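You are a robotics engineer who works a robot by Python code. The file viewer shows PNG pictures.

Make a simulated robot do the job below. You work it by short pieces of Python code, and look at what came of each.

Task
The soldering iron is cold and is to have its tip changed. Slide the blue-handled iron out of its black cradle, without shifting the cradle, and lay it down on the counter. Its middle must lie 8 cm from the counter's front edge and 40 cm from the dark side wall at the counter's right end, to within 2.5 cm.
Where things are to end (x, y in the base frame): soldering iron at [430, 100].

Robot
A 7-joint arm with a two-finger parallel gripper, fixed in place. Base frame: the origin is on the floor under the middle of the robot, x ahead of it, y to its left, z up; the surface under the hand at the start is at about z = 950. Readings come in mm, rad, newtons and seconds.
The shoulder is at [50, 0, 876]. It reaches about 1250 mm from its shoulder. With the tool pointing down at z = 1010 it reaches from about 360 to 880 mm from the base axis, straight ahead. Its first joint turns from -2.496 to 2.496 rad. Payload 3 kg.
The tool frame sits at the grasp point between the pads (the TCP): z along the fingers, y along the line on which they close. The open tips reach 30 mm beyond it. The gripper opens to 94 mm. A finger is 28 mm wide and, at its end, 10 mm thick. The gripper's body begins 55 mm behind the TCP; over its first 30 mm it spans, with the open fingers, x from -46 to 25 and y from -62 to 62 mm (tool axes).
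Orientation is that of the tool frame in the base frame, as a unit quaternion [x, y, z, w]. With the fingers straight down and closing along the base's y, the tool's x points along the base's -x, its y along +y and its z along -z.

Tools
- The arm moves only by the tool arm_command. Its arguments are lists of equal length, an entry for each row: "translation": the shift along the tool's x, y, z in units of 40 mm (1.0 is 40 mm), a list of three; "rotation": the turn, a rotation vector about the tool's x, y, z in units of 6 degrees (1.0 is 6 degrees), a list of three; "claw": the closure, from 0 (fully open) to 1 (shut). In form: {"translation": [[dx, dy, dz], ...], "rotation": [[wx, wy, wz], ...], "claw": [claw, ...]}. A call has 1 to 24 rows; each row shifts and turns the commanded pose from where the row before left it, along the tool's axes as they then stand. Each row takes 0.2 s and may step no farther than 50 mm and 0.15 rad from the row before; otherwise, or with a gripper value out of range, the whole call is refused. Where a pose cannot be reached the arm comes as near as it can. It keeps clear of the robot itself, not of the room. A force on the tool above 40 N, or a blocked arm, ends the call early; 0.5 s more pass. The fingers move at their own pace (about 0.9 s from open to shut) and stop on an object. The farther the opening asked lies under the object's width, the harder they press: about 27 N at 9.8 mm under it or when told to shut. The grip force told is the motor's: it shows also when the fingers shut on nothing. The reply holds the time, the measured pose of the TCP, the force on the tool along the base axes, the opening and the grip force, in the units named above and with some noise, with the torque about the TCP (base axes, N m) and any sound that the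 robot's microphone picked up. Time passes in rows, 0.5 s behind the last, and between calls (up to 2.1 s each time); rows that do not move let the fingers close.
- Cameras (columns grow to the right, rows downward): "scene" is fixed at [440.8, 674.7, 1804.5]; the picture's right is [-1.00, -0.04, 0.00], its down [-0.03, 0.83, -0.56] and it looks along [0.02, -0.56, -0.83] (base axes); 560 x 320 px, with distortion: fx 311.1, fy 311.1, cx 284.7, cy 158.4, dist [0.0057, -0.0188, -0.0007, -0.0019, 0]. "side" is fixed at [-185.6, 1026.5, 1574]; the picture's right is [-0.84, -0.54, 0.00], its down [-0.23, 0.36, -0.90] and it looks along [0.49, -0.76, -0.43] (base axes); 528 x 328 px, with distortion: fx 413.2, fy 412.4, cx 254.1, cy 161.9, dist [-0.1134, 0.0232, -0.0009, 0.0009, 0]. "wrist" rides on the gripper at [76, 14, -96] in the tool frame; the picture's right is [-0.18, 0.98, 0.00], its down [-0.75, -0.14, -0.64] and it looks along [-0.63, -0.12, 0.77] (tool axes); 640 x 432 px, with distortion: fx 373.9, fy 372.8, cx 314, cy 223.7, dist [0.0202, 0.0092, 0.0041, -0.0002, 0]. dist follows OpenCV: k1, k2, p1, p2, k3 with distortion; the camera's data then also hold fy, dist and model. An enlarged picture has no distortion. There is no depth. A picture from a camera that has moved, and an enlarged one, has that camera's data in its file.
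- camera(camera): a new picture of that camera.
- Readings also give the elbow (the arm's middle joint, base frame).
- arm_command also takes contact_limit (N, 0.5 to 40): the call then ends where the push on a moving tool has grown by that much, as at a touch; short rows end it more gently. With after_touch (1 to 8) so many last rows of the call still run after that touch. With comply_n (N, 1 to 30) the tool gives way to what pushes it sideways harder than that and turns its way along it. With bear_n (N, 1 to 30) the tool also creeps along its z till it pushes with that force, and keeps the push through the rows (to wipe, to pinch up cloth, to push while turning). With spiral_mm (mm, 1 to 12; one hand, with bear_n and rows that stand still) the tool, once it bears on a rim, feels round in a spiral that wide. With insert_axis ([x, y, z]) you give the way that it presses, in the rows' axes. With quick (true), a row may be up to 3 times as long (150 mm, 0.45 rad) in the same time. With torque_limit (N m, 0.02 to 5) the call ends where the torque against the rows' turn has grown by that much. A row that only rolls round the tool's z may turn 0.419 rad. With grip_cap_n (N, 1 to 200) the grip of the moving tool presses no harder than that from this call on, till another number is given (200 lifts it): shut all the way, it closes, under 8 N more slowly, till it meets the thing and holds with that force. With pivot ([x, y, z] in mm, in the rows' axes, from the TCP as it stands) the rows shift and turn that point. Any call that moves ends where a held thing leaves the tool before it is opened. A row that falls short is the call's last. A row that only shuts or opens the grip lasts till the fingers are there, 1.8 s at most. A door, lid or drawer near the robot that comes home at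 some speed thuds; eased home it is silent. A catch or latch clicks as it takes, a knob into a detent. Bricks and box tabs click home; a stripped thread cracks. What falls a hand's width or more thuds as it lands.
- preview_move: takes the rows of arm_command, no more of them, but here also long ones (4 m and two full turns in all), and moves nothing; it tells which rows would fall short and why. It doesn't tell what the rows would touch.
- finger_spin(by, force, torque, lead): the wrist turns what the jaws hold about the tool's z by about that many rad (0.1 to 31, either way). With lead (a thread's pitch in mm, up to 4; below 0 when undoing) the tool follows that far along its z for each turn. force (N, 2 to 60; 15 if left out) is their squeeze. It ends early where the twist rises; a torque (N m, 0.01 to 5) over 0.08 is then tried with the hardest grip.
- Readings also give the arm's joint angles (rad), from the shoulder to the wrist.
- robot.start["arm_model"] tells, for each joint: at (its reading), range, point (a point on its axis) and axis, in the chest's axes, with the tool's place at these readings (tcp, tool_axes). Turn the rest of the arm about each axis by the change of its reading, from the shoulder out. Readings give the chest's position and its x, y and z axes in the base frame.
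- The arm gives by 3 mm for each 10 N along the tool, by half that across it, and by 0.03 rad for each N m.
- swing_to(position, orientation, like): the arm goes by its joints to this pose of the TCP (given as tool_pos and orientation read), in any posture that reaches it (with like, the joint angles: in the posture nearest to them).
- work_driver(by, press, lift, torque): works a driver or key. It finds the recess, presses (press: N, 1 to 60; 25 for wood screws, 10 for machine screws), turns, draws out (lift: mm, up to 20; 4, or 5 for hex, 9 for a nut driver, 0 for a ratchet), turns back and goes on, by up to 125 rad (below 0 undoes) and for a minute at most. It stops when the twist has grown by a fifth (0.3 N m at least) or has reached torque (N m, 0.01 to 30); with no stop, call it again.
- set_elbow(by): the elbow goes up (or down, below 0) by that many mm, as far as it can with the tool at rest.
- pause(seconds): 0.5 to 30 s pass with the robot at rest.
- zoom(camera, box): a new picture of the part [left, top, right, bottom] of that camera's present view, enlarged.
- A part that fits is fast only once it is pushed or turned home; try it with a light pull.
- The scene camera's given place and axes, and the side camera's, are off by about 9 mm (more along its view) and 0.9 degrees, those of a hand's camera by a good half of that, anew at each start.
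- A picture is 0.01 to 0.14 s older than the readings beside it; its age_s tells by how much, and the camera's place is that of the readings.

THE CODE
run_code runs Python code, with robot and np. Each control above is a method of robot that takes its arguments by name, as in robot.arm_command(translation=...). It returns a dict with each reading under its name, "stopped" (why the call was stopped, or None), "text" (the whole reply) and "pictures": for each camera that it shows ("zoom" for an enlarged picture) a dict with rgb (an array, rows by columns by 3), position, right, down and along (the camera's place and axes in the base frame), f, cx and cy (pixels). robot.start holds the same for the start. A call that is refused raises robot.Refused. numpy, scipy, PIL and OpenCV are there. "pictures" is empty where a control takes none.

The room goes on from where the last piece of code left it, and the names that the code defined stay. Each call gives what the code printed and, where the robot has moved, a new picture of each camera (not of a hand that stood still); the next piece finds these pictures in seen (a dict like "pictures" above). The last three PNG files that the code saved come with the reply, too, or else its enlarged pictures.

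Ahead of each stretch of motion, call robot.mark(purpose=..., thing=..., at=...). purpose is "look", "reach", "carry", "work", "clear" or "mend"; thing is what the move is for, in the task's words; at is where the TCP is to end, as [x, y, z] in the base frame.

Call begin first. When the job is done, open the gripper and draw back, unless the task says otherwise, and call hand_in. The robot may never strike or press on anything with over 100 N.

Request:
begin()

```text
The code runs in /workdir/runs/start0.
t: 0.0
tool_pos: [574.4, 7.4, 1188.6]
orientation: [0.0, 1.0, 0.0, 0.0]
force: [0.5, -0.1, 0.6]
ft_torque: [0.0, -0.01, 0.02]
gripper_width: 94.2
gripper_force: 0.1
joint angles: [-0.061, 0.079, 0.035, 0.346, -0.07, 0.51, 0.047]
elbow: [315.1, -5.9, 1507.0]
chest position: [-0.0, -1.2, 961.1]
chest axes: [[1.0, 0.0, -0.0001], [0.0, 1.0, 0.0], [0.0001, 0.0, 1.0]]
at 0 s; pictures: scene, wrist, side
```

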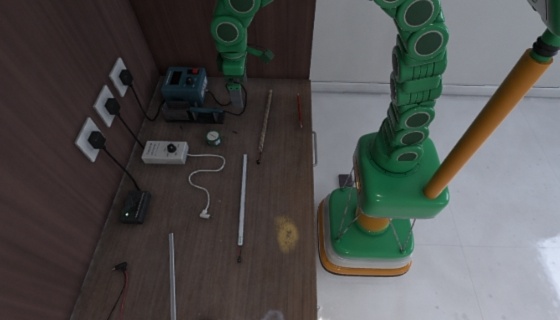

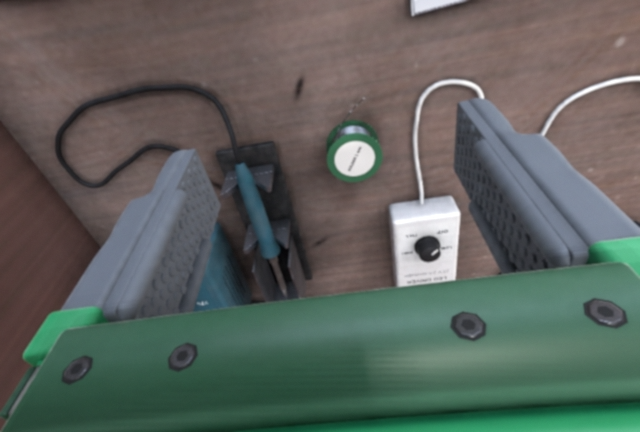

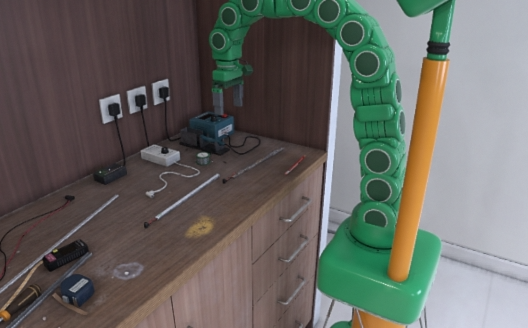

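```python
import numpy as np
from PIL import Image
print(robot.start.keys())
for k,v in robot.start['pictures'].items():
    print(k,{a:(b if a!='rgb' else b.shape) for a,b in v.items()})
print(robot.start['arm_model'])
Z={}
Z['sc']=robot.zoom(camera='scene',box=[150,55,270,155])['pictures']['zoom']
Z['si']=robot.zoom(camera='side',box=[165,95,275,180])['pictures']['zoom']
Z['wr']=robot.zoom(camera='wrist',box=[170,110,370,310])['pictures']['zoom']
for k,v in Z.items():
    print(k,{a:(b if a!='rgb' else b.shape) for a,b in v.items()})
```

```text
dict_keys(['stopped', 'text', 't', 'tool_pos', 'orientation', 'force', 'ft_torque', 'gripper_width', 'gripper_force', 'joint angles', 'elbow', 'chest position', 'chest axes', 'pictures', 'arm_model'])
scene {'position': array([ 440.8,  674.7, 1804.5]), 'right': array([-0.9993, -0.0366,  0.    ]), 'down': array([-0.0303,  0.8267, -0.5619]), 'along': array([ 0.0206, -0.5615, -0.8272]), 'f': 311.1, 'cx': 284.7, 'cy': 158.4, 'fy': 311.1, 'dist': array([ 0.0057, -0.0188, -0.0007, -0.0019,  0.    ]), 'model': 'radial', 'age_s': 0.073, 'rgb': (320, 560, 3)}
wrist {'position': array([ 497. ,   20.5, 1284.7]), 'right': array([ 0.185 ,  0.9827, -0.0013]), 'down': array([ 0.7529, -0.1409,  0.6429]), 'along': array([ 0.6316, -0.1199, -0.7659]), 'f': 373.9, 'cx': 314.0, 'cy': 223.7, 'fy': 372.8, 'dist': array([ 0.0202,  0.0092,  0.0041, -0.0002,  0.    ]), 'model': 'radial', 'age_s': 0.033, 'rgb': (432, 640, 3)}
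side {'position': array([-185.6, 1026.5, 1574. ]), 'right': array([-0.8405, -0.5418,  0.    ]), 'down': array([-0.2322,  0.3603, -0.9035]), 'along': array([ 0.4895, -0.7594, -0.4287]), 'f': 413.2, 'cx': 254.1, 'cy': 161.9, 'fy': 412.4, 'dist': array([-0.1134,  0.0232, -0.0009,  0.0009,  0.    ]), 'model': 'radial', 'age_s': 0.087, 'rgb': (328, 528, 3)}
{'at': [-0.06091, 0.07767, 0.0356, 0.3447, -0.06929, 0.50964, 0.04747], 'range': [[-2.46091, 2.46091], [-0.41888, 0.64577], [-0.62832, 0.62832], [-0.29671, 0.64577], [-2.86234, 2.86234], [-0.68068, 0.68068], [-3.00197, 3.00197]], 'point': [[49.9, 0.0, -84.8], [68.9, 1.1, 162.6], [106.8, 0.5, 321.8], [314.3, -5.6, 543.1], [396.0, -1.7, 539.7], [574.4, 6.7, 422.6], [574.4, 6.7, 362.6]], 'axis': [[0.0001, 0.0, -1.0], [-0.1829, 2.9944, 0.0001], [1.9423, 0.1186, -0.462], [-0.1776, 3.9864, 0.2769], [0.998, 0.0474, -0.0417], [-0.1422, 2.9966, -0.0001], [0.0002, 0.0, -1.0]], 'slides': [False, False, False, False, False, False, False], 'tcp': [574.5, 6.7, 227.6], 'tool_axes': [[-1.0, 0.0, -0.0002], [0.0, 1.0, 0.0], [0.0002, 0.0, -1.0]]}
sc {'position': array([ 440.8,  674.7, 1804.5]), 'right': array([-0.9993, -0.0366,  0.    ]), 'down': array([-0.0303,  0.8267, -0.5619]), 'along': array([ 0.0206, -0.5615, -0.8272]), 'f': 990.7, 'cx': 517.1, 'cy': 328.7, 'age_s': 0.073, 'rgb': (318, 560, 3)}
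si {'position': array([-185.6, 1026.5, 1574. ]), 'right': array([-0.8405, -0.5418,  0.    ]), 'down': array([-0.2322,  0.3603, -0.9035]), 'along': array([ 0.4895, -0.7594, -0.4287]), 'f': 1581.4, 'cx': 395.7, 'cy': 258.4, 'age_s': 0.087, 'rgb': (328, 528, 3)}
wr {'position': array([ 497. ,   20.5, 1284.7]), 'right': array([ 0.185 ,  0.9827, -0.0013]), 'down': array([ 0.7529, -0.1409,  0.6429]), 'along': array([ 0.6316, -0.1199, -0.7659]), 'f': 811.7, 'cx': 415.0, 'cy': 248.0, 'age_s': 0.033, 'rgb': (435, 640, 3)}
at 0 s; pictures: 002_zoom.png, 003_zoom.png, 004_zoom.png
```

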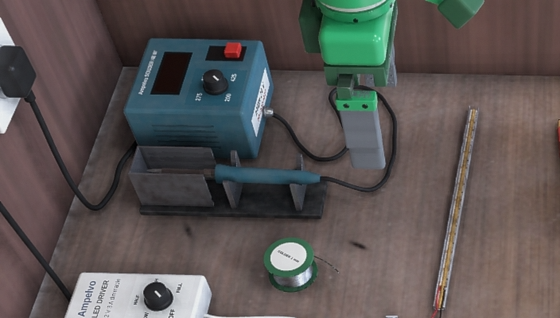

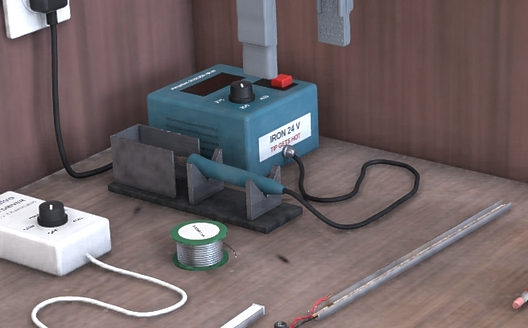

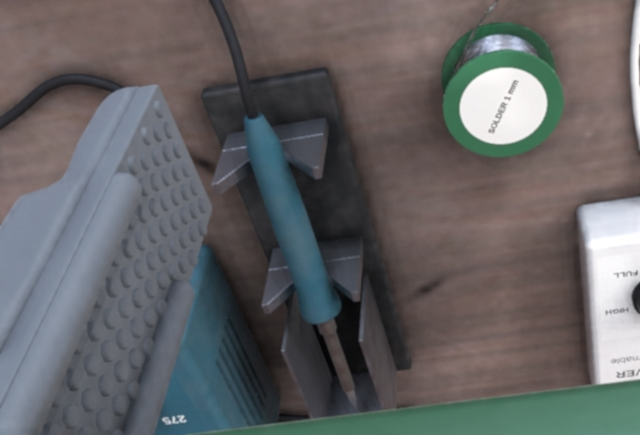

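```python
def zm(cam,box,name=None,scale=2):
    p=robot.zoom(camera=cam,box=box)['pictures']['zoom']
    if name:
        im=Image.fromarray(p['rgb']); im=im.resize((im.width*scale,im.height*scale),Image.BICUBIC); im.save(name)
    print(cam,{a:(b if a!='rgb' else b.shape) for a,b in p.items()})
    return p
Z['sc2']=zm('scene',[158,95,238,135],'a.png')
Z['si2']=zm('side',[175,120,245,160],'b.png')
Z['wr2']=zm('wrist',[190,130,340,310],'c.png')
```

```text
scene {'position': array([ 440.8,  674.7, 1804.5]), 'right': array([-0.9993, -0.0366,  0.    ]), 'down': array([-0.0303,  0.8267, -0.5619]), 'along': array([ 0.0206, -0.5615, -0.8272]), 'f': 2185.1, 'cx': 887.5, 'cy': 463.1, 'age_s': 0.073, 'rgb': (318, 560, 3)}
side {'position': array([-185.6, 1026.5, 1574. ]), 'right': array([-0.8405, -0.5418,  0.    ]), 'down': array([-0.2322,  0.3603, -0.9035]), 'along': array([ 0.4895, -0.7594, -0.4287]), 'f': 3094.0, 'cx': 595.9, 'cy': 329.1, 'age_s': 0.087, 'rgb': (328, 528, 3)}
wrist {'position': array([ 497. ,   20.5, 1284.7]), 'right': array([ 0.185 ,  0.9827, -0.0013]), 'down': array([ 0.7529, -0.1409,  0.6429]), 'along': array([ 0.6316, -0.1199, -0.7659]), 'f': 902.4, 'cx': 437.9, 'cy': 227.1, 'age_s': 0.033, 'rgb': (435, 640, 3)}
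at 0 s; pictures: a.png, b.png, c.png
```

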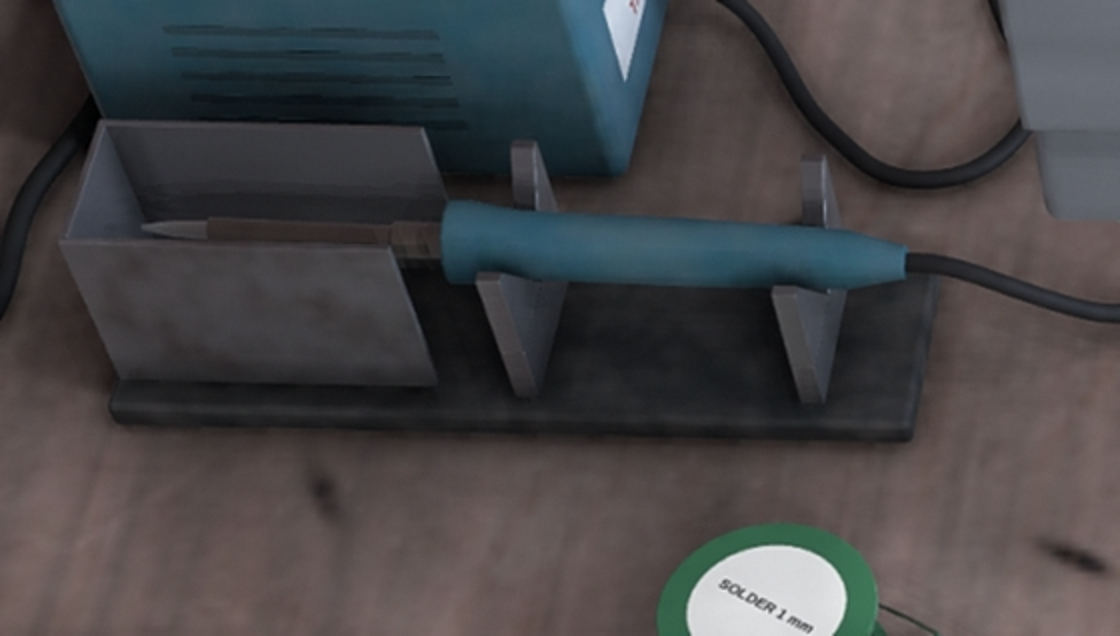

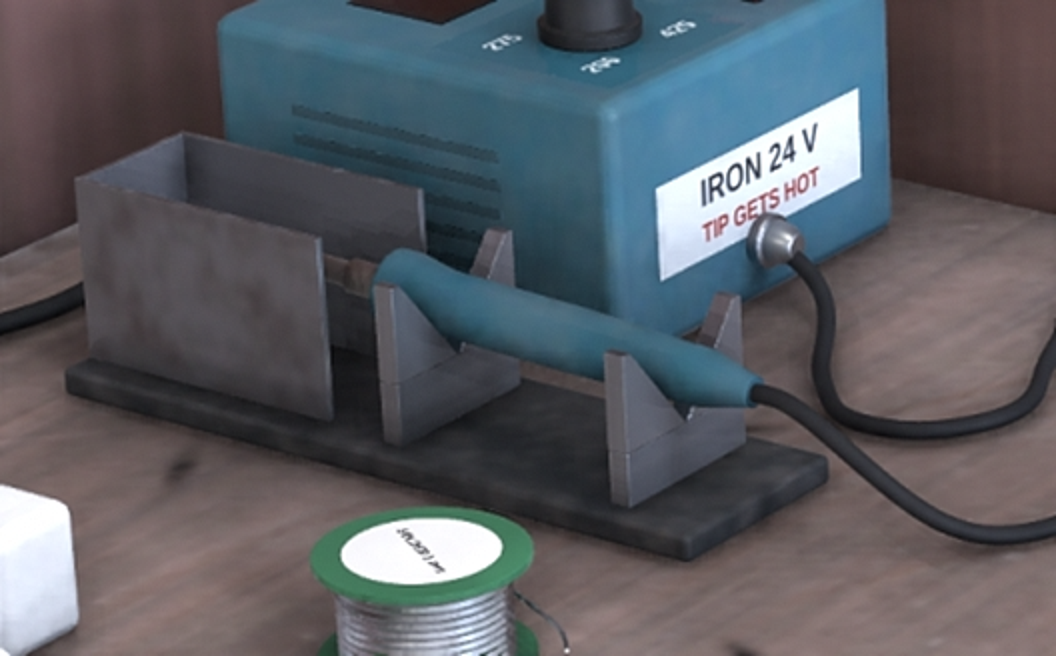

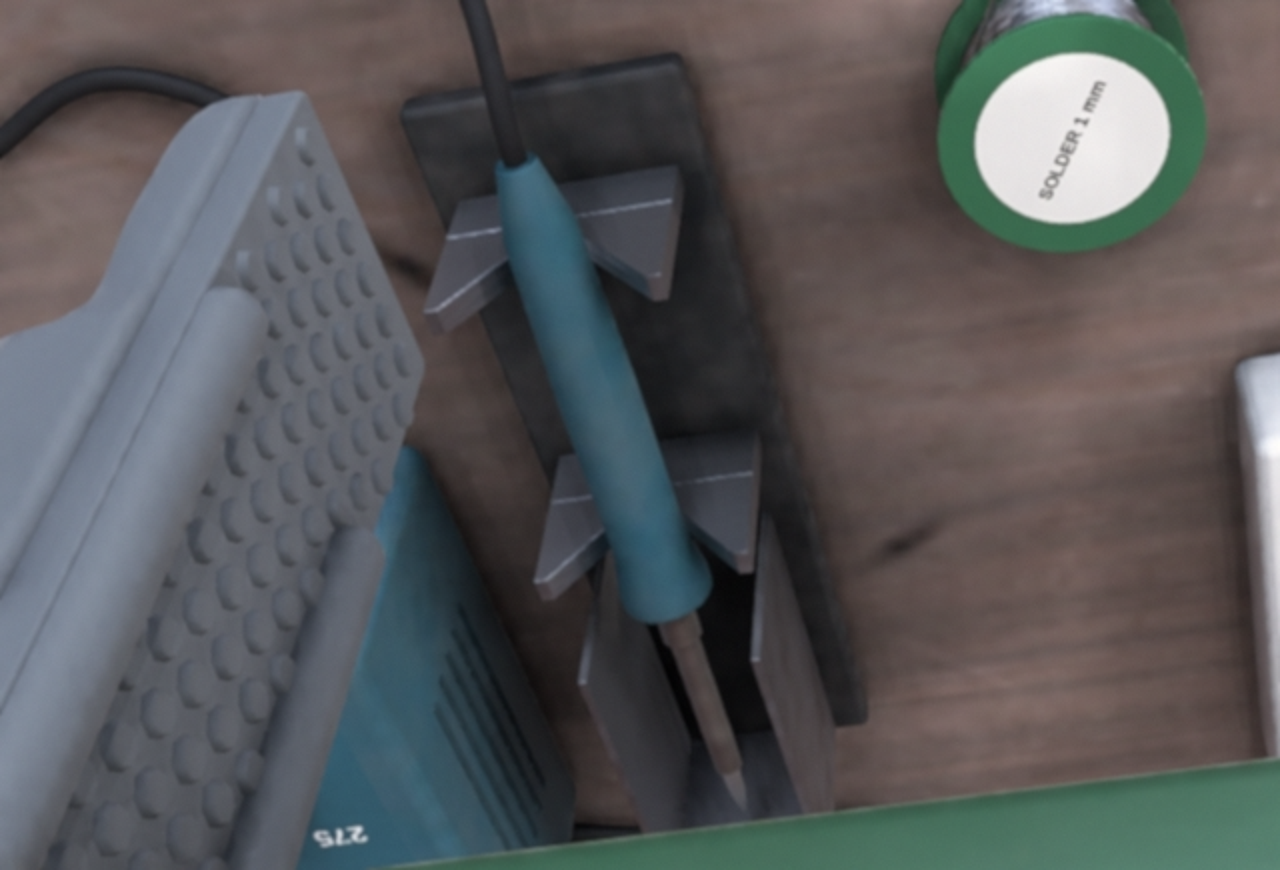

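```python
from scipy.spatial.transform import Rotation as R
from scipy.optimize import least_squares
import cv2
def ray(p,uv,s=1):
    u=(uv[0]+0.5)/s-0.5; v=(uv[1]+0.5)/s-0.5
    if 'dist' in p:
        K=np.array([[p['f'],0,p['cx']],[0,p['fy'],p['cy']],[0,0,1]])
        x,y=cv2.undistortPoints(np.array([[[u,v]]],float),K,np.array(p['dist']))[0,0]
    else:
        x=(u-p['cx'])/p['f']; y=(v-p['cy'])/p['f']
    d=p['along']+x*p['right']+y*p['down']
    return np.array(p['position'],float), d/np.linalg.norm(d)
def tri(rays):
    A=np.zeros((3,3));b=np.zeros(3)
    for o,d in rays:
        M=np.eye(3)-np.outer(d,d);A+=M;b+=M@o
    X=np.linalg.solve(A,b)
    return X,[round(float(np.linalg.norm(np.cross(X-o,d))),1) for o,d in rays]
def onz(r,z):
    o,d=r; return o+d*(z-o[2])/d[2]
F={'rear':dict(sc2=(906,263),si2=(755,392),wr2=(516,163)),
'front':dict(sc2=(444,242),wr2=(668,598)),
'tip':dict(sc2=(142,229),wr2=(747,812)),
'base_r+':dict(sc2=(912,428),si2=(692,545),wr2=(680,58)),
'base_r-':dict(si2=(828,458),wr2=(403,105)),
'base_f+':dict(sc2=(110,408),si2=(66,372),wr2=(865,718)),
'Vr+':dict(sc2=(785,290),si2=(618,353),wr2=(657,288)),
'Vr-':dict(sc2=(814,158),si2=(728,295),wr2=(438,320)),
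'Vf+':dict(sc2=(487,276),si2=(385,286),wr2=(743,562)),
'Vf-':dict(sc2=(524,144),si2=(498,232),wr2=(545,590)),
'Gn+':dict(sc2=(390,249),si2=(319,238),wr2=(757,660)),
'Gn-':dict(sc2=(423,128),si2=(420,189),wr2=(583,683)),
'Gf+':dict(sc2=(62,240),si2=(77,178)),
'Gf-':dict(sc2=(102,121),si2=(183,133)),
'spool':dict(sc2=(767,600),si2=(422,549),wr2=(1072,138)),
'spot1':dict(sc2=(322,492),si2=(180,468),wr2=(905,541)),
}
np.set_printoptions(precision=1,suppress=True)
for k,v in F.items():
    print(k,*tri([ray(Z[c],uv,2) for c,uv in v.items()]))
Z['sc3']=zm('scene',[190,70,330,270],'a.png',3)
Z['si3']=zm('side',[130,120,340,260],'b.png',2)
Image.fromarray(robot.start['pictures']['wrist']['rgb']).resize((1280,864),Image.BICUBIC).save('c.png')
```

```text
rear [676.3 -90.4 973.7] [15.8, 12.6, 9.9]
front [812.6 -96.6 957.3] [7.2, 7.2]
tip [890.9 -93.8 963.3] [5.8, 5.8]
base_r+ [673.3 -58.  946.5] [16.9, 12.8, 10.1]
base_r- [ 654.5 -107.4  961.2] [1.5, 1.5]
base_f+ [884.1 -60.8 943. ] [15.7, 15.8, 9.1]
Vr+ [701.5 -67.4 987. ] [15.4, 13.2, 9.6]
Vr- [ 702.8 -115.1  984.8] [14.9, 13.0, 9.9]
Vf+ [777.3 -68.5 987.8] [14.8, 14.2, 9.2]
Vf- [ 779.5 -117.1  985.1] [13.7, 14.0, 8.8]
Gn+ [800.8 -70.5 995.2] [14.4, 14.8, 8.5]
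Gn- [ 803.1 -114.2  993.1] [13.6, 14.5, 8.6]
Gf+ [899.3 -91.4 983.4] [13.1, 13.1]
Gf- [ 900.8 -135.2  981.8] [13.0, 13.0]
spool [692.7  19.9 971.5] [17.0, 12.5, 10.2]
spot1 [824.2 -38.1 938.2] [16.4, 14.9, 9.9]
scene {'position': array([ 440.8,  674.7, 1804.5]), 'right': array([-1., -0.,  0.]), 'down': array([-0. ,  0.8, -0.6]), 'along': array([ 0. , -0.6, -0.8]), 'f': 494.8, 'cx': 319.0, 'cy': 140.4, 'age_s': 0.073, 'rgb': (318, 560, 3)}
side {'position': array([-185.6, 1026.5, 1574. ]), 'right': array([-0.8, -0.5,  0. ]), 'down': array([-0.2,  0.4, -0.9]), 'along': array([ 0.5, -0.8, -0.4]), 'f': 951.8, 'cx': 309.4, 'cy': 97.7, 'age_s': 0.087, 'rgb': (328, 528, 3)}
at 0 s; pictures: a.png, b.png, c.png
```

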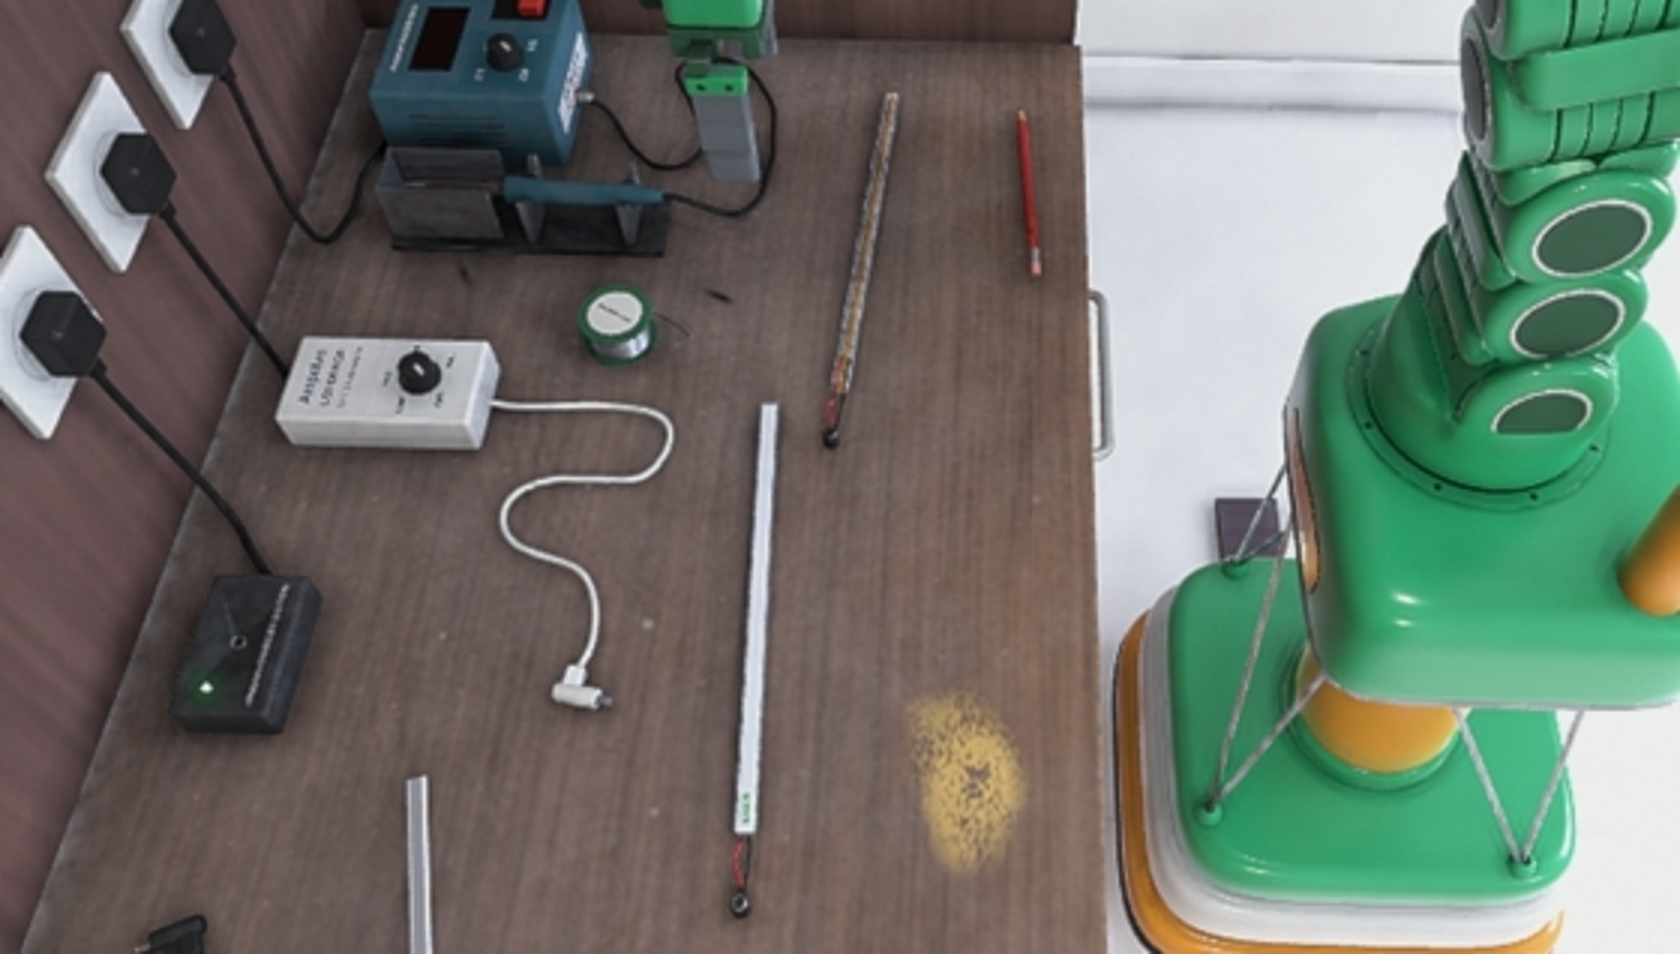

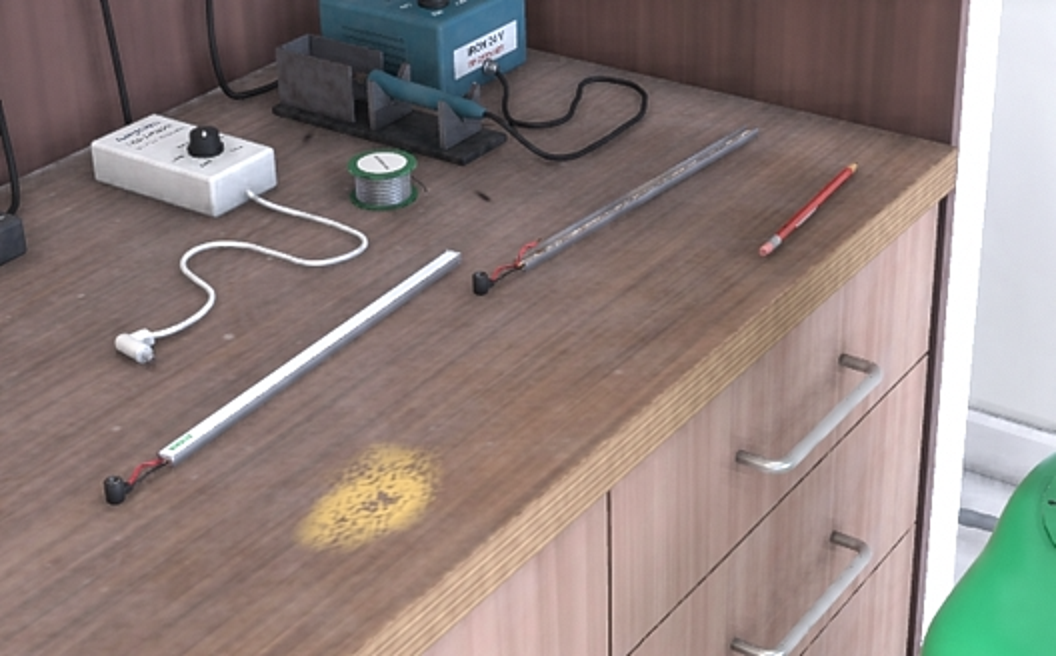

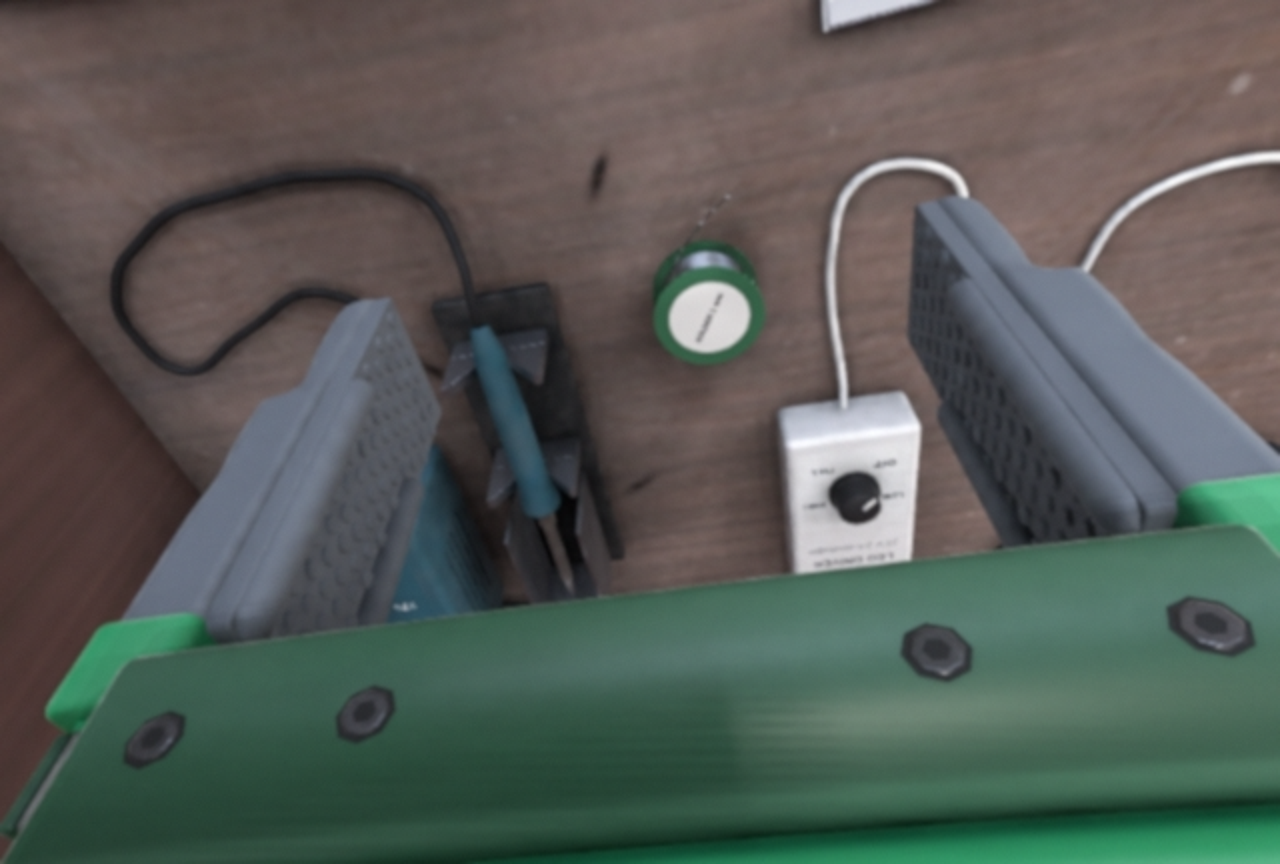

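```python
Z['sc4']=zm('scene',[205,55,285,125],'a.png',2)
Z['si4']=zm('side',[195,55,275,120],'b.png',2)
Z['sc5']=zm('scene',[225,70,325,180],'c.png',2)
```

```text
scene {'position': array([ 440.8,  674.7, 1804.5]), 'right': array([-1., -0.,  0.]), 'down': array([-0. ,  0.8, -0.6]), 'along': array([ 0. , -0.6, -0.8]), 'f': 1415.5, 'cx': 460.1, 'cy': 469.8, 'age_s': 0.073, 'rgb': (318, 560, 3)}
side {'position': array([-185.6, 1026.5, 1574. ]), 'right': array([-0.8, -0.5,  0. ]), 'down': array([-0.2,  0.4, -0.9]), 'along': array([ 0.5, -0.8, -0.4]), 'f': 2052.6, 'cx': 359.9, 'cy': 536.9, 'age_s': 0.087, 'rgb': (328, 528, 3)}
scene {'position': array([ 440.8,  674.7, 1804.5]), 'right': array([-1., -0.,  0.]), 'down': array([-0. ,  0.8, -0.6]), 'along': array([ 0. , -0.6, -0.8]), 'f': 900.2, 'cx': 307.7, 'cy': 255.6, 'age_s': 0.073, 'rgb': (318, 560, 3)}
at 0 s; pictures: a.png, b.png, c.png
```

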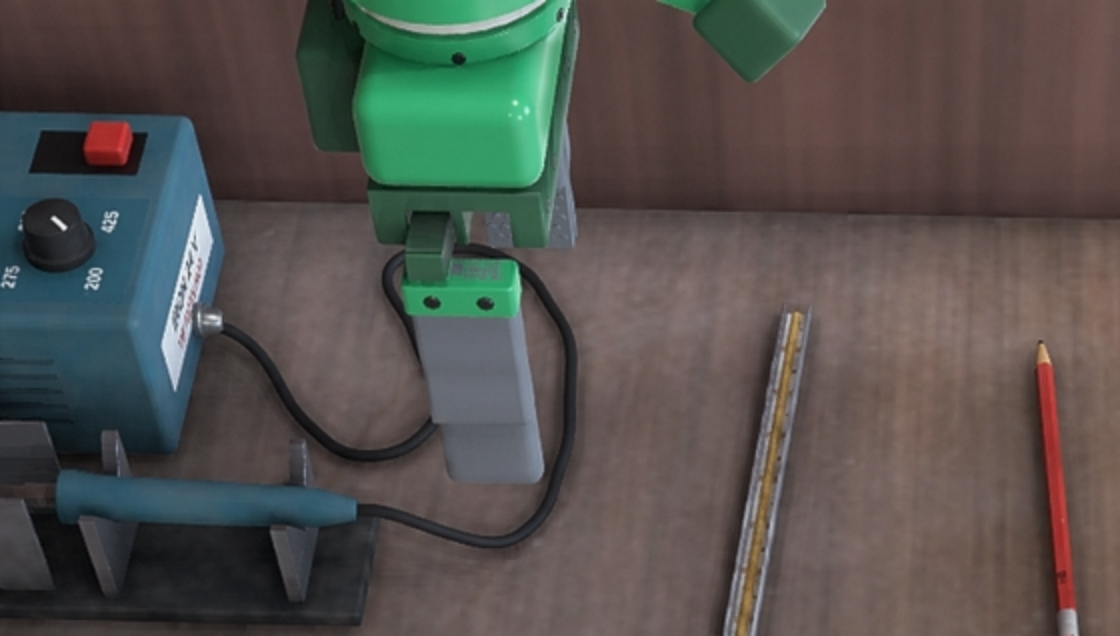

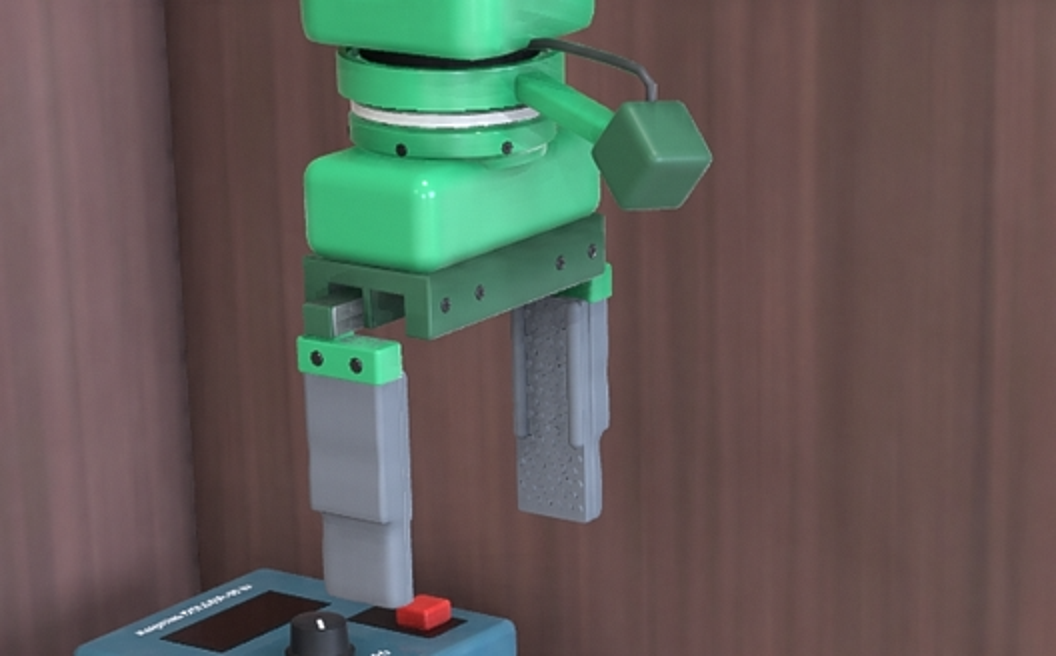

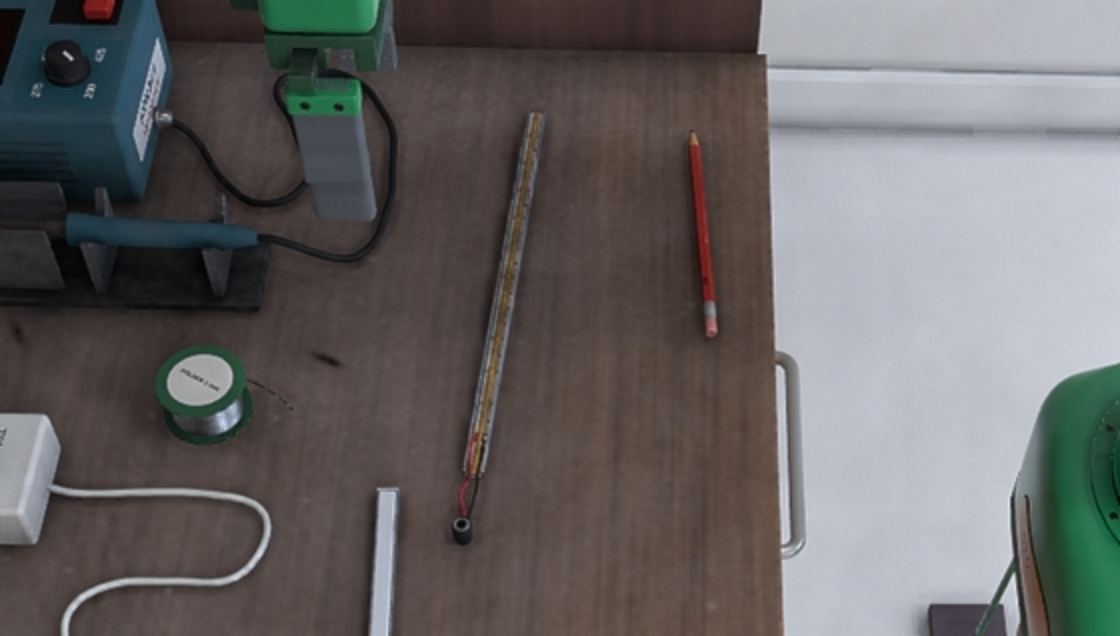

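```python
Z['wr0']=robot.start['pictures']['wrist']
SC={'sc3':3}
F.update({
'corner':dict(sc5=(766,55),si3=(956,150)),
'pencil_tip':dict(sc5=(693,131),si3=(856,165)),
'pencil_end':dict(sc5=(712,333),si3=(763,251)),
'jack1':dict(sc5=(461,524),si3=(480,275)),
'jack2':dict(sc3=(740,902),si3=(114,481)),
'strip2a':dict(sc5=(387,489),si3=(454,252)),
'strip2a_c':dict(sc5=(377,489),si3=(447,251),wr0=(826,28)),
'strip1a':dict(sc5=(537,113),si3=(752,130)),
'strip2b':dict(sc3=(745,831),si3=(166,453)),
'spot2':dict(sc5=(326,359),si3=(483,196),wr0=(598,175)),
'spot3':dict(sc3=(647,624),si3=(228,337),wr0=(1240,84)),
'drv':dict(sc5=(53,489),si3=(251,194),wr0=(843,404)),
'gland':dict(sc4=(222,326),si2=(797,257)),
'fn':dict(sc4=(495,483),si4=(360,603)),
'ff':dict(si4=(553,517)),
'ffc':dict(sc4=(574,247),si4=(588,522),wr0=(388,299)),
'fnc':dict(wr0=(918,205)),
'ffc2':dict(wr0=(440,412),si4=(519,511)),
'fnc2':dict(wr0=(908,335)),
'stc':dict(sc4=(133,330),si2=(608,103)),
'stb':dict(sc2=(627,176)),
})
del F['stb']
known={'fn':([574.4,64.5,1158.6],[1.5,2,1.5]),'ff':([574.4,-39.7,1158.6],[1.5,1.5,1.5]),'ffc':([561,-39.7,1158.6],[1.5,1.5,1.5]),
'fnc':([561,54.5,1158.6],[1.5,1.5,1.5]),'ffc2':([588,-39.7,1158.6],[1.5,1.5,1.5]),'fnc2':([588,54.5,1158.6],[1.5,1.5,1.5]),
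'corner':([350,-300,950],[8,8,3])}
ontab=['spot1','spot2','spot3','corner']
camof=lambda c:c[:2]
def adj(r,c,P):
    i={'sc':0,'si':1,'wr':2}[camof(c)]
    o,d=r; return o+P[6*i:6*i+3], R.from_rotvec(P[6*i+3:6*i+6]).apply(d)
names=list(F)
RAYS={k:{c:ray(Z[c],uv,SC.get(c,2)) for c,uv in F[k].items()} for k in names}
X0=np.array([known[k][0] if k in known else tri(list(RAYS[k].values()))[0] for k in names],float)
def res(x):
    P=x[:18];zt=x[18];X=x[19:].reshape(-1,3);r=[]
    for i,s in enumerate([1,1,.55]):
        r+=list(P[6*i:6*i+3]/(7*s))+list(P[6*i+3:6*i+6]/(np.radians(.7)*s))
    r.append((zt-950)/4)
    for k,Xk in zip(names,X):
        for c,ry in RAYS[k].items():
            o,d=adj(ry,c,P); r+=list(np.cross(Xk-o,d)/(1.0 if camof(c)!='wr' else (0.7)))
        if k in known: r+=list((Xk-known[k][0])/known[k][1])
        if k in ontab: r.append((Xk[2]-zt)/.5)
    return np.array(r)
s=least_squares(res,np.r_[np.zeros(18),950,X0.ravel()],loss='soft_l1')
P=s.x[:18];XX=dict(zip(names,s.x[19:].reshape(-1,3)))
for i in range(3):print(P[6*i:6*i+3],np.degrees(P[6*i+3:6*i+6]).round(2).tolist())
print(s.x[18],s.cost)
for k in names: print(k,XX[k],[round(float(np.linalg.norm(np.cross(XX[k]-adj(r,c,P)[0],adj(r,c,P)[1]))),1) for c,r in RAYS[k].items()])
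```

```text
[ -9.4 -10.9 -10.3] [-0.19, 0.36, -0.46]
[-0.1  4.1  3.2] [0.12, -0.1, 0.1]
[ 5.  -4.6 -1.9] [0.2, -0.26, -0.05]
949.1677712997467 13.7802857214586
rear [665.2 -83.7 985.1] [0.4, 0.3, 0.2]
front [780.7 -84.5 987.6] [0.4, 0.2]
tip [855.3 -83.4 990.9] [0.5, 0.3]
base_r+ [664.  -53.9 956.1] [0.2, 0.8, 0.4]
base_r- [ 663.3 -111.1  957.8] [0.3, 0.1]
base_f+ [867.2 -55.2 954.4] [0.2, 0.4, 0.3]
Vr+ [689.7 -61.6 997.9] [0.2, 0.3, 0.2]
Vr- [ 688.9 -105.2  998.4] [0.3, 0.3, 0.1]
Vf+ [762.4 -61.9 999.4] [0.3, 0.2, 0.1]
Vf- [ 762.1 -106.4  999.4] [0.4, 0.4, 0.1]
Gn+ [ 784.9  -63.6 1006.9] [0.3, 0.0, 0.1]
Gn- [ 784.8 -103.6 1007.1] [0.3, 0.2, 0.1]
Gf+ [ 865.2  -63.5 1006.6] [0.3, 0.3]
Gf- [ 865.8 -104.8 1005.7] [0.2, 0.2]
spool [684.2  20.7 978.4] [0.8, 0.5, 0.3]
spot1 [809.8 -33.8 949.1] [0.6, 0.3, 0.6]
corner [ 350.6 -297.5  949.2] [0.7, 0.7]
pencil_tip [ 400.5 -216.   954.8] [0.4, 0.4]
pencil_end [388.  -41.8 956.8] [0.1, 0.1]
jack1 [528.2 107.2 963.9] [0.1, 0.1]
jack2 [554.1 422.  963.4] [0.1, 0.1]
strip2a [572.5  79.8 957.4] [0.4, 0.4]
strip2a_c [578.1  80.  956.9] [0.3, 0.1, 0.2]
strip1a [ 503.8 -231.2  954.4] [0.8, 0.7]
strip2b [556.3 379.9 958.2] [0.3, 0.3]
spot2 [620.  -19.3 949.3] [0.5, 0.7, 0.4]
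spot3 [633.8 246.2 949.1] [0.2, 0.2, 0.3]
drv [762.2  85.7 957.7] [0.9, 0.8, 1.0]
gland [ 742.  -204.9  963.4] [0.3, 0.3]
fn [ 574.6   64.7 1158.8] [0.2, 0.3]
ff [ 574.4  -39.7 1158.7] [0.0]
ffc [ 560.8  -40.1 1159.2] [0.3, 0.1, 0.1]
fnc [ 561.    55.1 1158.8] [0.1]
ffc2 [ 588.2  -39.9 1158.5] [0.1, 0.2]
fnc2 [ 587.5   54.9 1158.4] [0.1]
stc [ 752.4 -138.5 1025.2] [1.5, 1.6]
at 0 s; pictures: none, as the robot has not moved
```

```python
def ar(c,uv,s=2): return adj(ray(Z[c],uv,s),c,P)
cord=[XX['gland']]+[onz(ar('sc4',uv),z) for uv,z in [((262,357),957),((295,410),952),((330,446),952),((370,455),952),((410,445),952)]]
cord+=[onz(ar('wr0',uv),z) for uv,z in [((320,293),952),((285,302),952),((240,335),952),((195,370),952),((160,362),952),((122,320),952),((118,275),952),((160,218),952),((230,193),952),((310,177),953),((380,177),960),((430,200),970),((460,260),980)]]+[XX['rear']]
cord=np.array(cord);print(cord, np.linalg.norm(np.diff(cord,axis=0),axis=1).sum())
# handle edges in wrist zoom
for a,b in [((510,260),(584,235)),((552,390),(632,365)),((590,490),(668,468)),((622,595),(710,575))]:
    A=onz(ar('wr2',a),986.5);B=onz(ar('wr2',b),986.5);print(A,B,(A+B)/2,np.linalg.norm(A-B))
state=robot.start
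def pose(st): return np.array(st['tool_pos'],float),R.from_quat(st['orientation'])
R0=R.from_quat([0,1,0,0])
def yawR(deg): return R.from_euler('z',deg,degrees=True)*R0
def rows(p0,r0,pts):
    T=[];W=[];C=[];p,r=np.array(p0,float),r0
    for q,rq,c in pts:
        q=np.array(q,float)
        T.append((r.inv().apply(q-p)/40).tolist());W.append(((r.inv()*rq).as_rotvec()/np.radians(6)).tolist());C.append(float(c));p,r=q,rq
    return dict(translation=T,rotation=W,claw=C)
def ease(n):
    t=np.arange(1,n+1)/n; return 0.5*t+0.5*(3*t**2-2*t**3)
def bez(ctrl,t):
    c=[np.array(x,float) for x in ctrl]
    while len(c)>1: c=[a*(1-t)+b*t for a,b in zip(c,c[1:])]
    return c[0]
p0,r0=pose(state)
pre=np.array([726,-84,1062.])
pts=[(bez([p0,[700,-70,1160],pre],t),R0,0.5*min(1,t*1.3)) for t in ease(8)]
app=rows(p0,r0,pts)
print(robot.preview_move(**app)['text'])
print(robot.preview_move(**rows(p0,r0,[([726,-84,1009],R0,.5),([680,-84,1060],R0,.5),([550,0,1080],yawR(50),.5),([430,70,1040],yawR(95),.5),([430,70,982],yawR(95),.5),([430,70,1100],yawR(95),.5)]))['text'])
```

```text
[[ 742.  -204.9  963.4]
 [ 724.8 -193.6  957. ]
 [ 708.  -168.5  952. ]
 [ 690.7 -148.7  952. ]
 [ 673.7 -144.2  952. ]
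 [ 658.1 -150.4  952. ]
 [ 650.2 -165.1  952. ]
 [ 651.7 -184.2  952. ]
 [ 665.  -215.4  952. ]
 [ 680.4 -249.4  952. ]
 [ 672.4 -264.2  952. ]
 [ 646.1 -267.8  952. ]
 [ 623.5 -254.5  952. ]
 [ 601.3 -218.6  952. ]
 [ 596.3 -181.7  952. ]
 [ 595.8 -143.3  953. ]
 [ 599.3 -110.5  960. ]
 [ 609.4  -89.6  970. ]
 [ 634.   -83.   980. ]
 [ 665.2  -83.7  985.1]] 525.3114902831273
[685.6 -91.3 986.5] [682.7 -75.3 986.5] [684.1 -83.3 986.5] 16.24990641358949
[718.4 -93.  986.5] [715.2 -74.8 986.5] [716.8 -83.9 986.5] 18.43794035820588
[746.6 -93.1 986.5] [743.7 -74.8 986.5] [745.2 -84.  986.5] 18.60407152765483
[779.  -95.1 986.5] [776.6 -73.7 986.5] [777.8 -84.4 986.5] 21.563778309834824
every row is in reach
every row is in reach
at 0 s; pictures: scene, wrist, side
```

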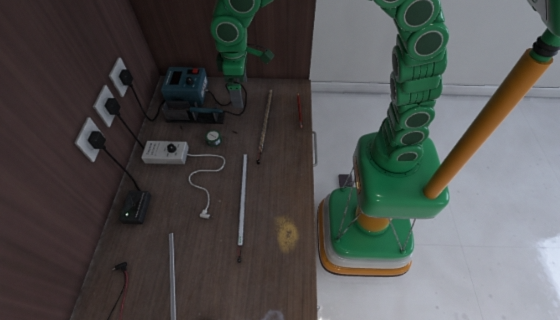

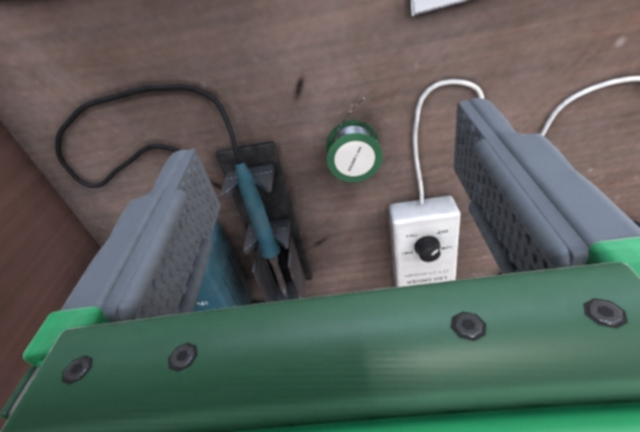

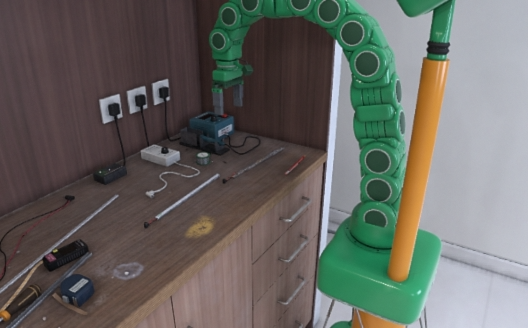

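```python
robot.mark(purpose='reach',thing='soldering iron',at=[726,-84,1009])
state=robot.arm_command(**app)
print(state['text'])
Z['wrA']=state['pictures']['wrist']
print({a:b for a,b in Z['wrA'].items() if a!='rgb'})
Image.fromarray(Z['wrA']['rgb']).resize((1280,864),Image.BICUBIC).save('c.png')
Z['scA']=zm('scene',[150,70,250,140],'a.png',2)
Z['siA']=zm('side',[160,90,260,165],'b.png',2)
```

```text
t: 2.1
tool_pos: [727.8, -85.4, 1063.0]
orientation: [0.0, 1.0, 0.001, 0.0]
force: [-0.4, 0.3, -0.5]
ft_torque: [0.0, -0.03, -0.02]
gripper_width: 46.9
gripper_force: 0.1
joint angles: [0.007, 0.222, 0.087, 0.257, -0.136, 0.482, -0.099]
elbow: [473.0, -61.9, 1398.5]
joints allow a turn about the tool's z of: [3.142, -2.793]
chest position: [-0.0, -1.2, 961.1]
chest axes: [[1.0, 0.0, -0.0001], [0.0, 1.0, 0.0], [0.0001, 0.0, 1.0]]
Traceback (most recent call last):
  File "code7", line 5, in <module>
    Z['wrA']=state['pictures']['wrist']
             ~~~~~~~~~~~~~~~~~^^^^^^^^^
KeyError: 'wrist'
at 2 s; pictures: scene, wrist, side
```

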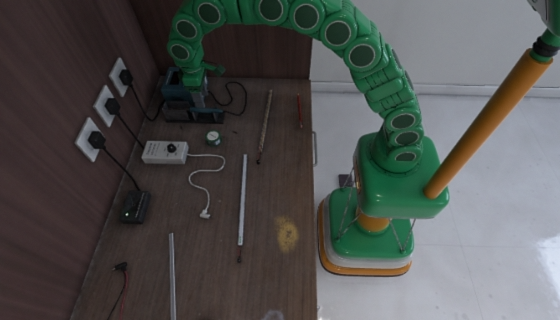

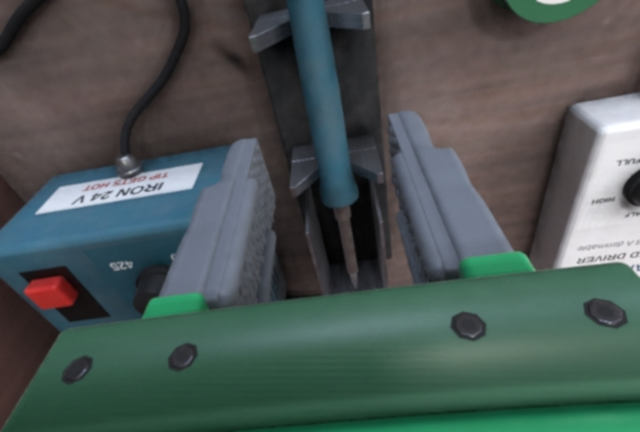

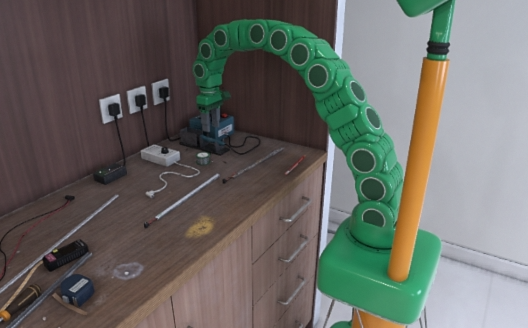

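```python
state=robot.camera(camera='wrist')
print(state['text'])
Z['wrA']=state['pictures']['wrist']
print({a:b for a,b in Z['wrA'].items() if a!='rgb'})
def proj(p,X,c):
    i={'sc':0,'si':1,'wr':2}[c]
    v=R.from_rotvec(P[6*i+3:6*i+6]).inv().apply(np.array(X,float)-p['position']-P[6*i:6*i+3])
    q=np.array([v@p['right'],v@p['down'],v@p['along']])
    if 'dist' in p:
        K=np.array([[p['f'],0,p['cx']],[0,p['fy'],p['cy']],[0,0,1]])
        return cv2.projectPoints(q[None],np.zeros(3),np.zeros(3),K,np.array(p['dist']))[0].ravel()
    return np.array([p['cx']+p['f']*q[0]/q[2],p['cy']+p['f']*q[1]/q[2]])
def overlay(p,c,pts,name,s=2):
    im=cv2.resize(np.ascontiguousarray(p['rgb']),None,fx=s,fy=s,interpolation=cv2.INTER_CUBIC)
    for X in pts:
        u=(proj(p,X,c)+.5)*s-.5
        cv2.circle(im,(int(round(u[0])),int(round(u[1]))),3,(255,255,0),-1)
    Image.fromarray(im).save(name)
overlay(Z['wrA'],'wr',[XX[k] for k in ['rear','front','tip','Vr+','Vr-','Vf+','Vf-','Gn+','Gn-','gland']]+[[726,-84,986.5]],'c.png')
Z['scA']=zm('scene',[150,70,250,140],'a.png',2)
Z['siA']=zm('side',[160,90,260,165],'b.png',2)
```

```text
taken
{'position': array([ 649.5,  -70.9, 1159.9]), 'right': array([0.2, 1. , 0. ]), 'down': array([ 0.8, -0.1,  0.6]), 'along': array([ 0.6, -0.1, -0.8]), 'f': 373.9, 'cx': 314.0, 'cy': 223.7, 'fy': 372.8, 'dist': array([ 0.,  0.,  0., -0.,  0.]), 'model': 'radial', 'age_s': 0.043}
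scene {'position': array([ 440.8,  674.7, 1804.5]), 'right': array([-1., -0.,  0.]), 'down': array([-0. ,  0.8, -0.6]), 'along': array([ 0. , -0.6, -0.8]), 'f': 1415.5, 'cx': 664.2, 'cy': 401.5, 'age_s': 0.049, 'rgb': (318, 560, 3)}
side {'position': array([-185.6, 1026.5, 1574. ]), 'right': array([-0.8, -0.5,  0. ]), 'down': array([-0.2,  0.4, -0.9]), 'along': array([ 0.5, -0.8, -0.4]), 'f': 1789.6, 'cx': 456.9, 'cy': 314.7, 'age_s': 0.064, 'rgb': (328, 528, 3)}
at 2 s; pictures: c.png, a.png, b.png
```

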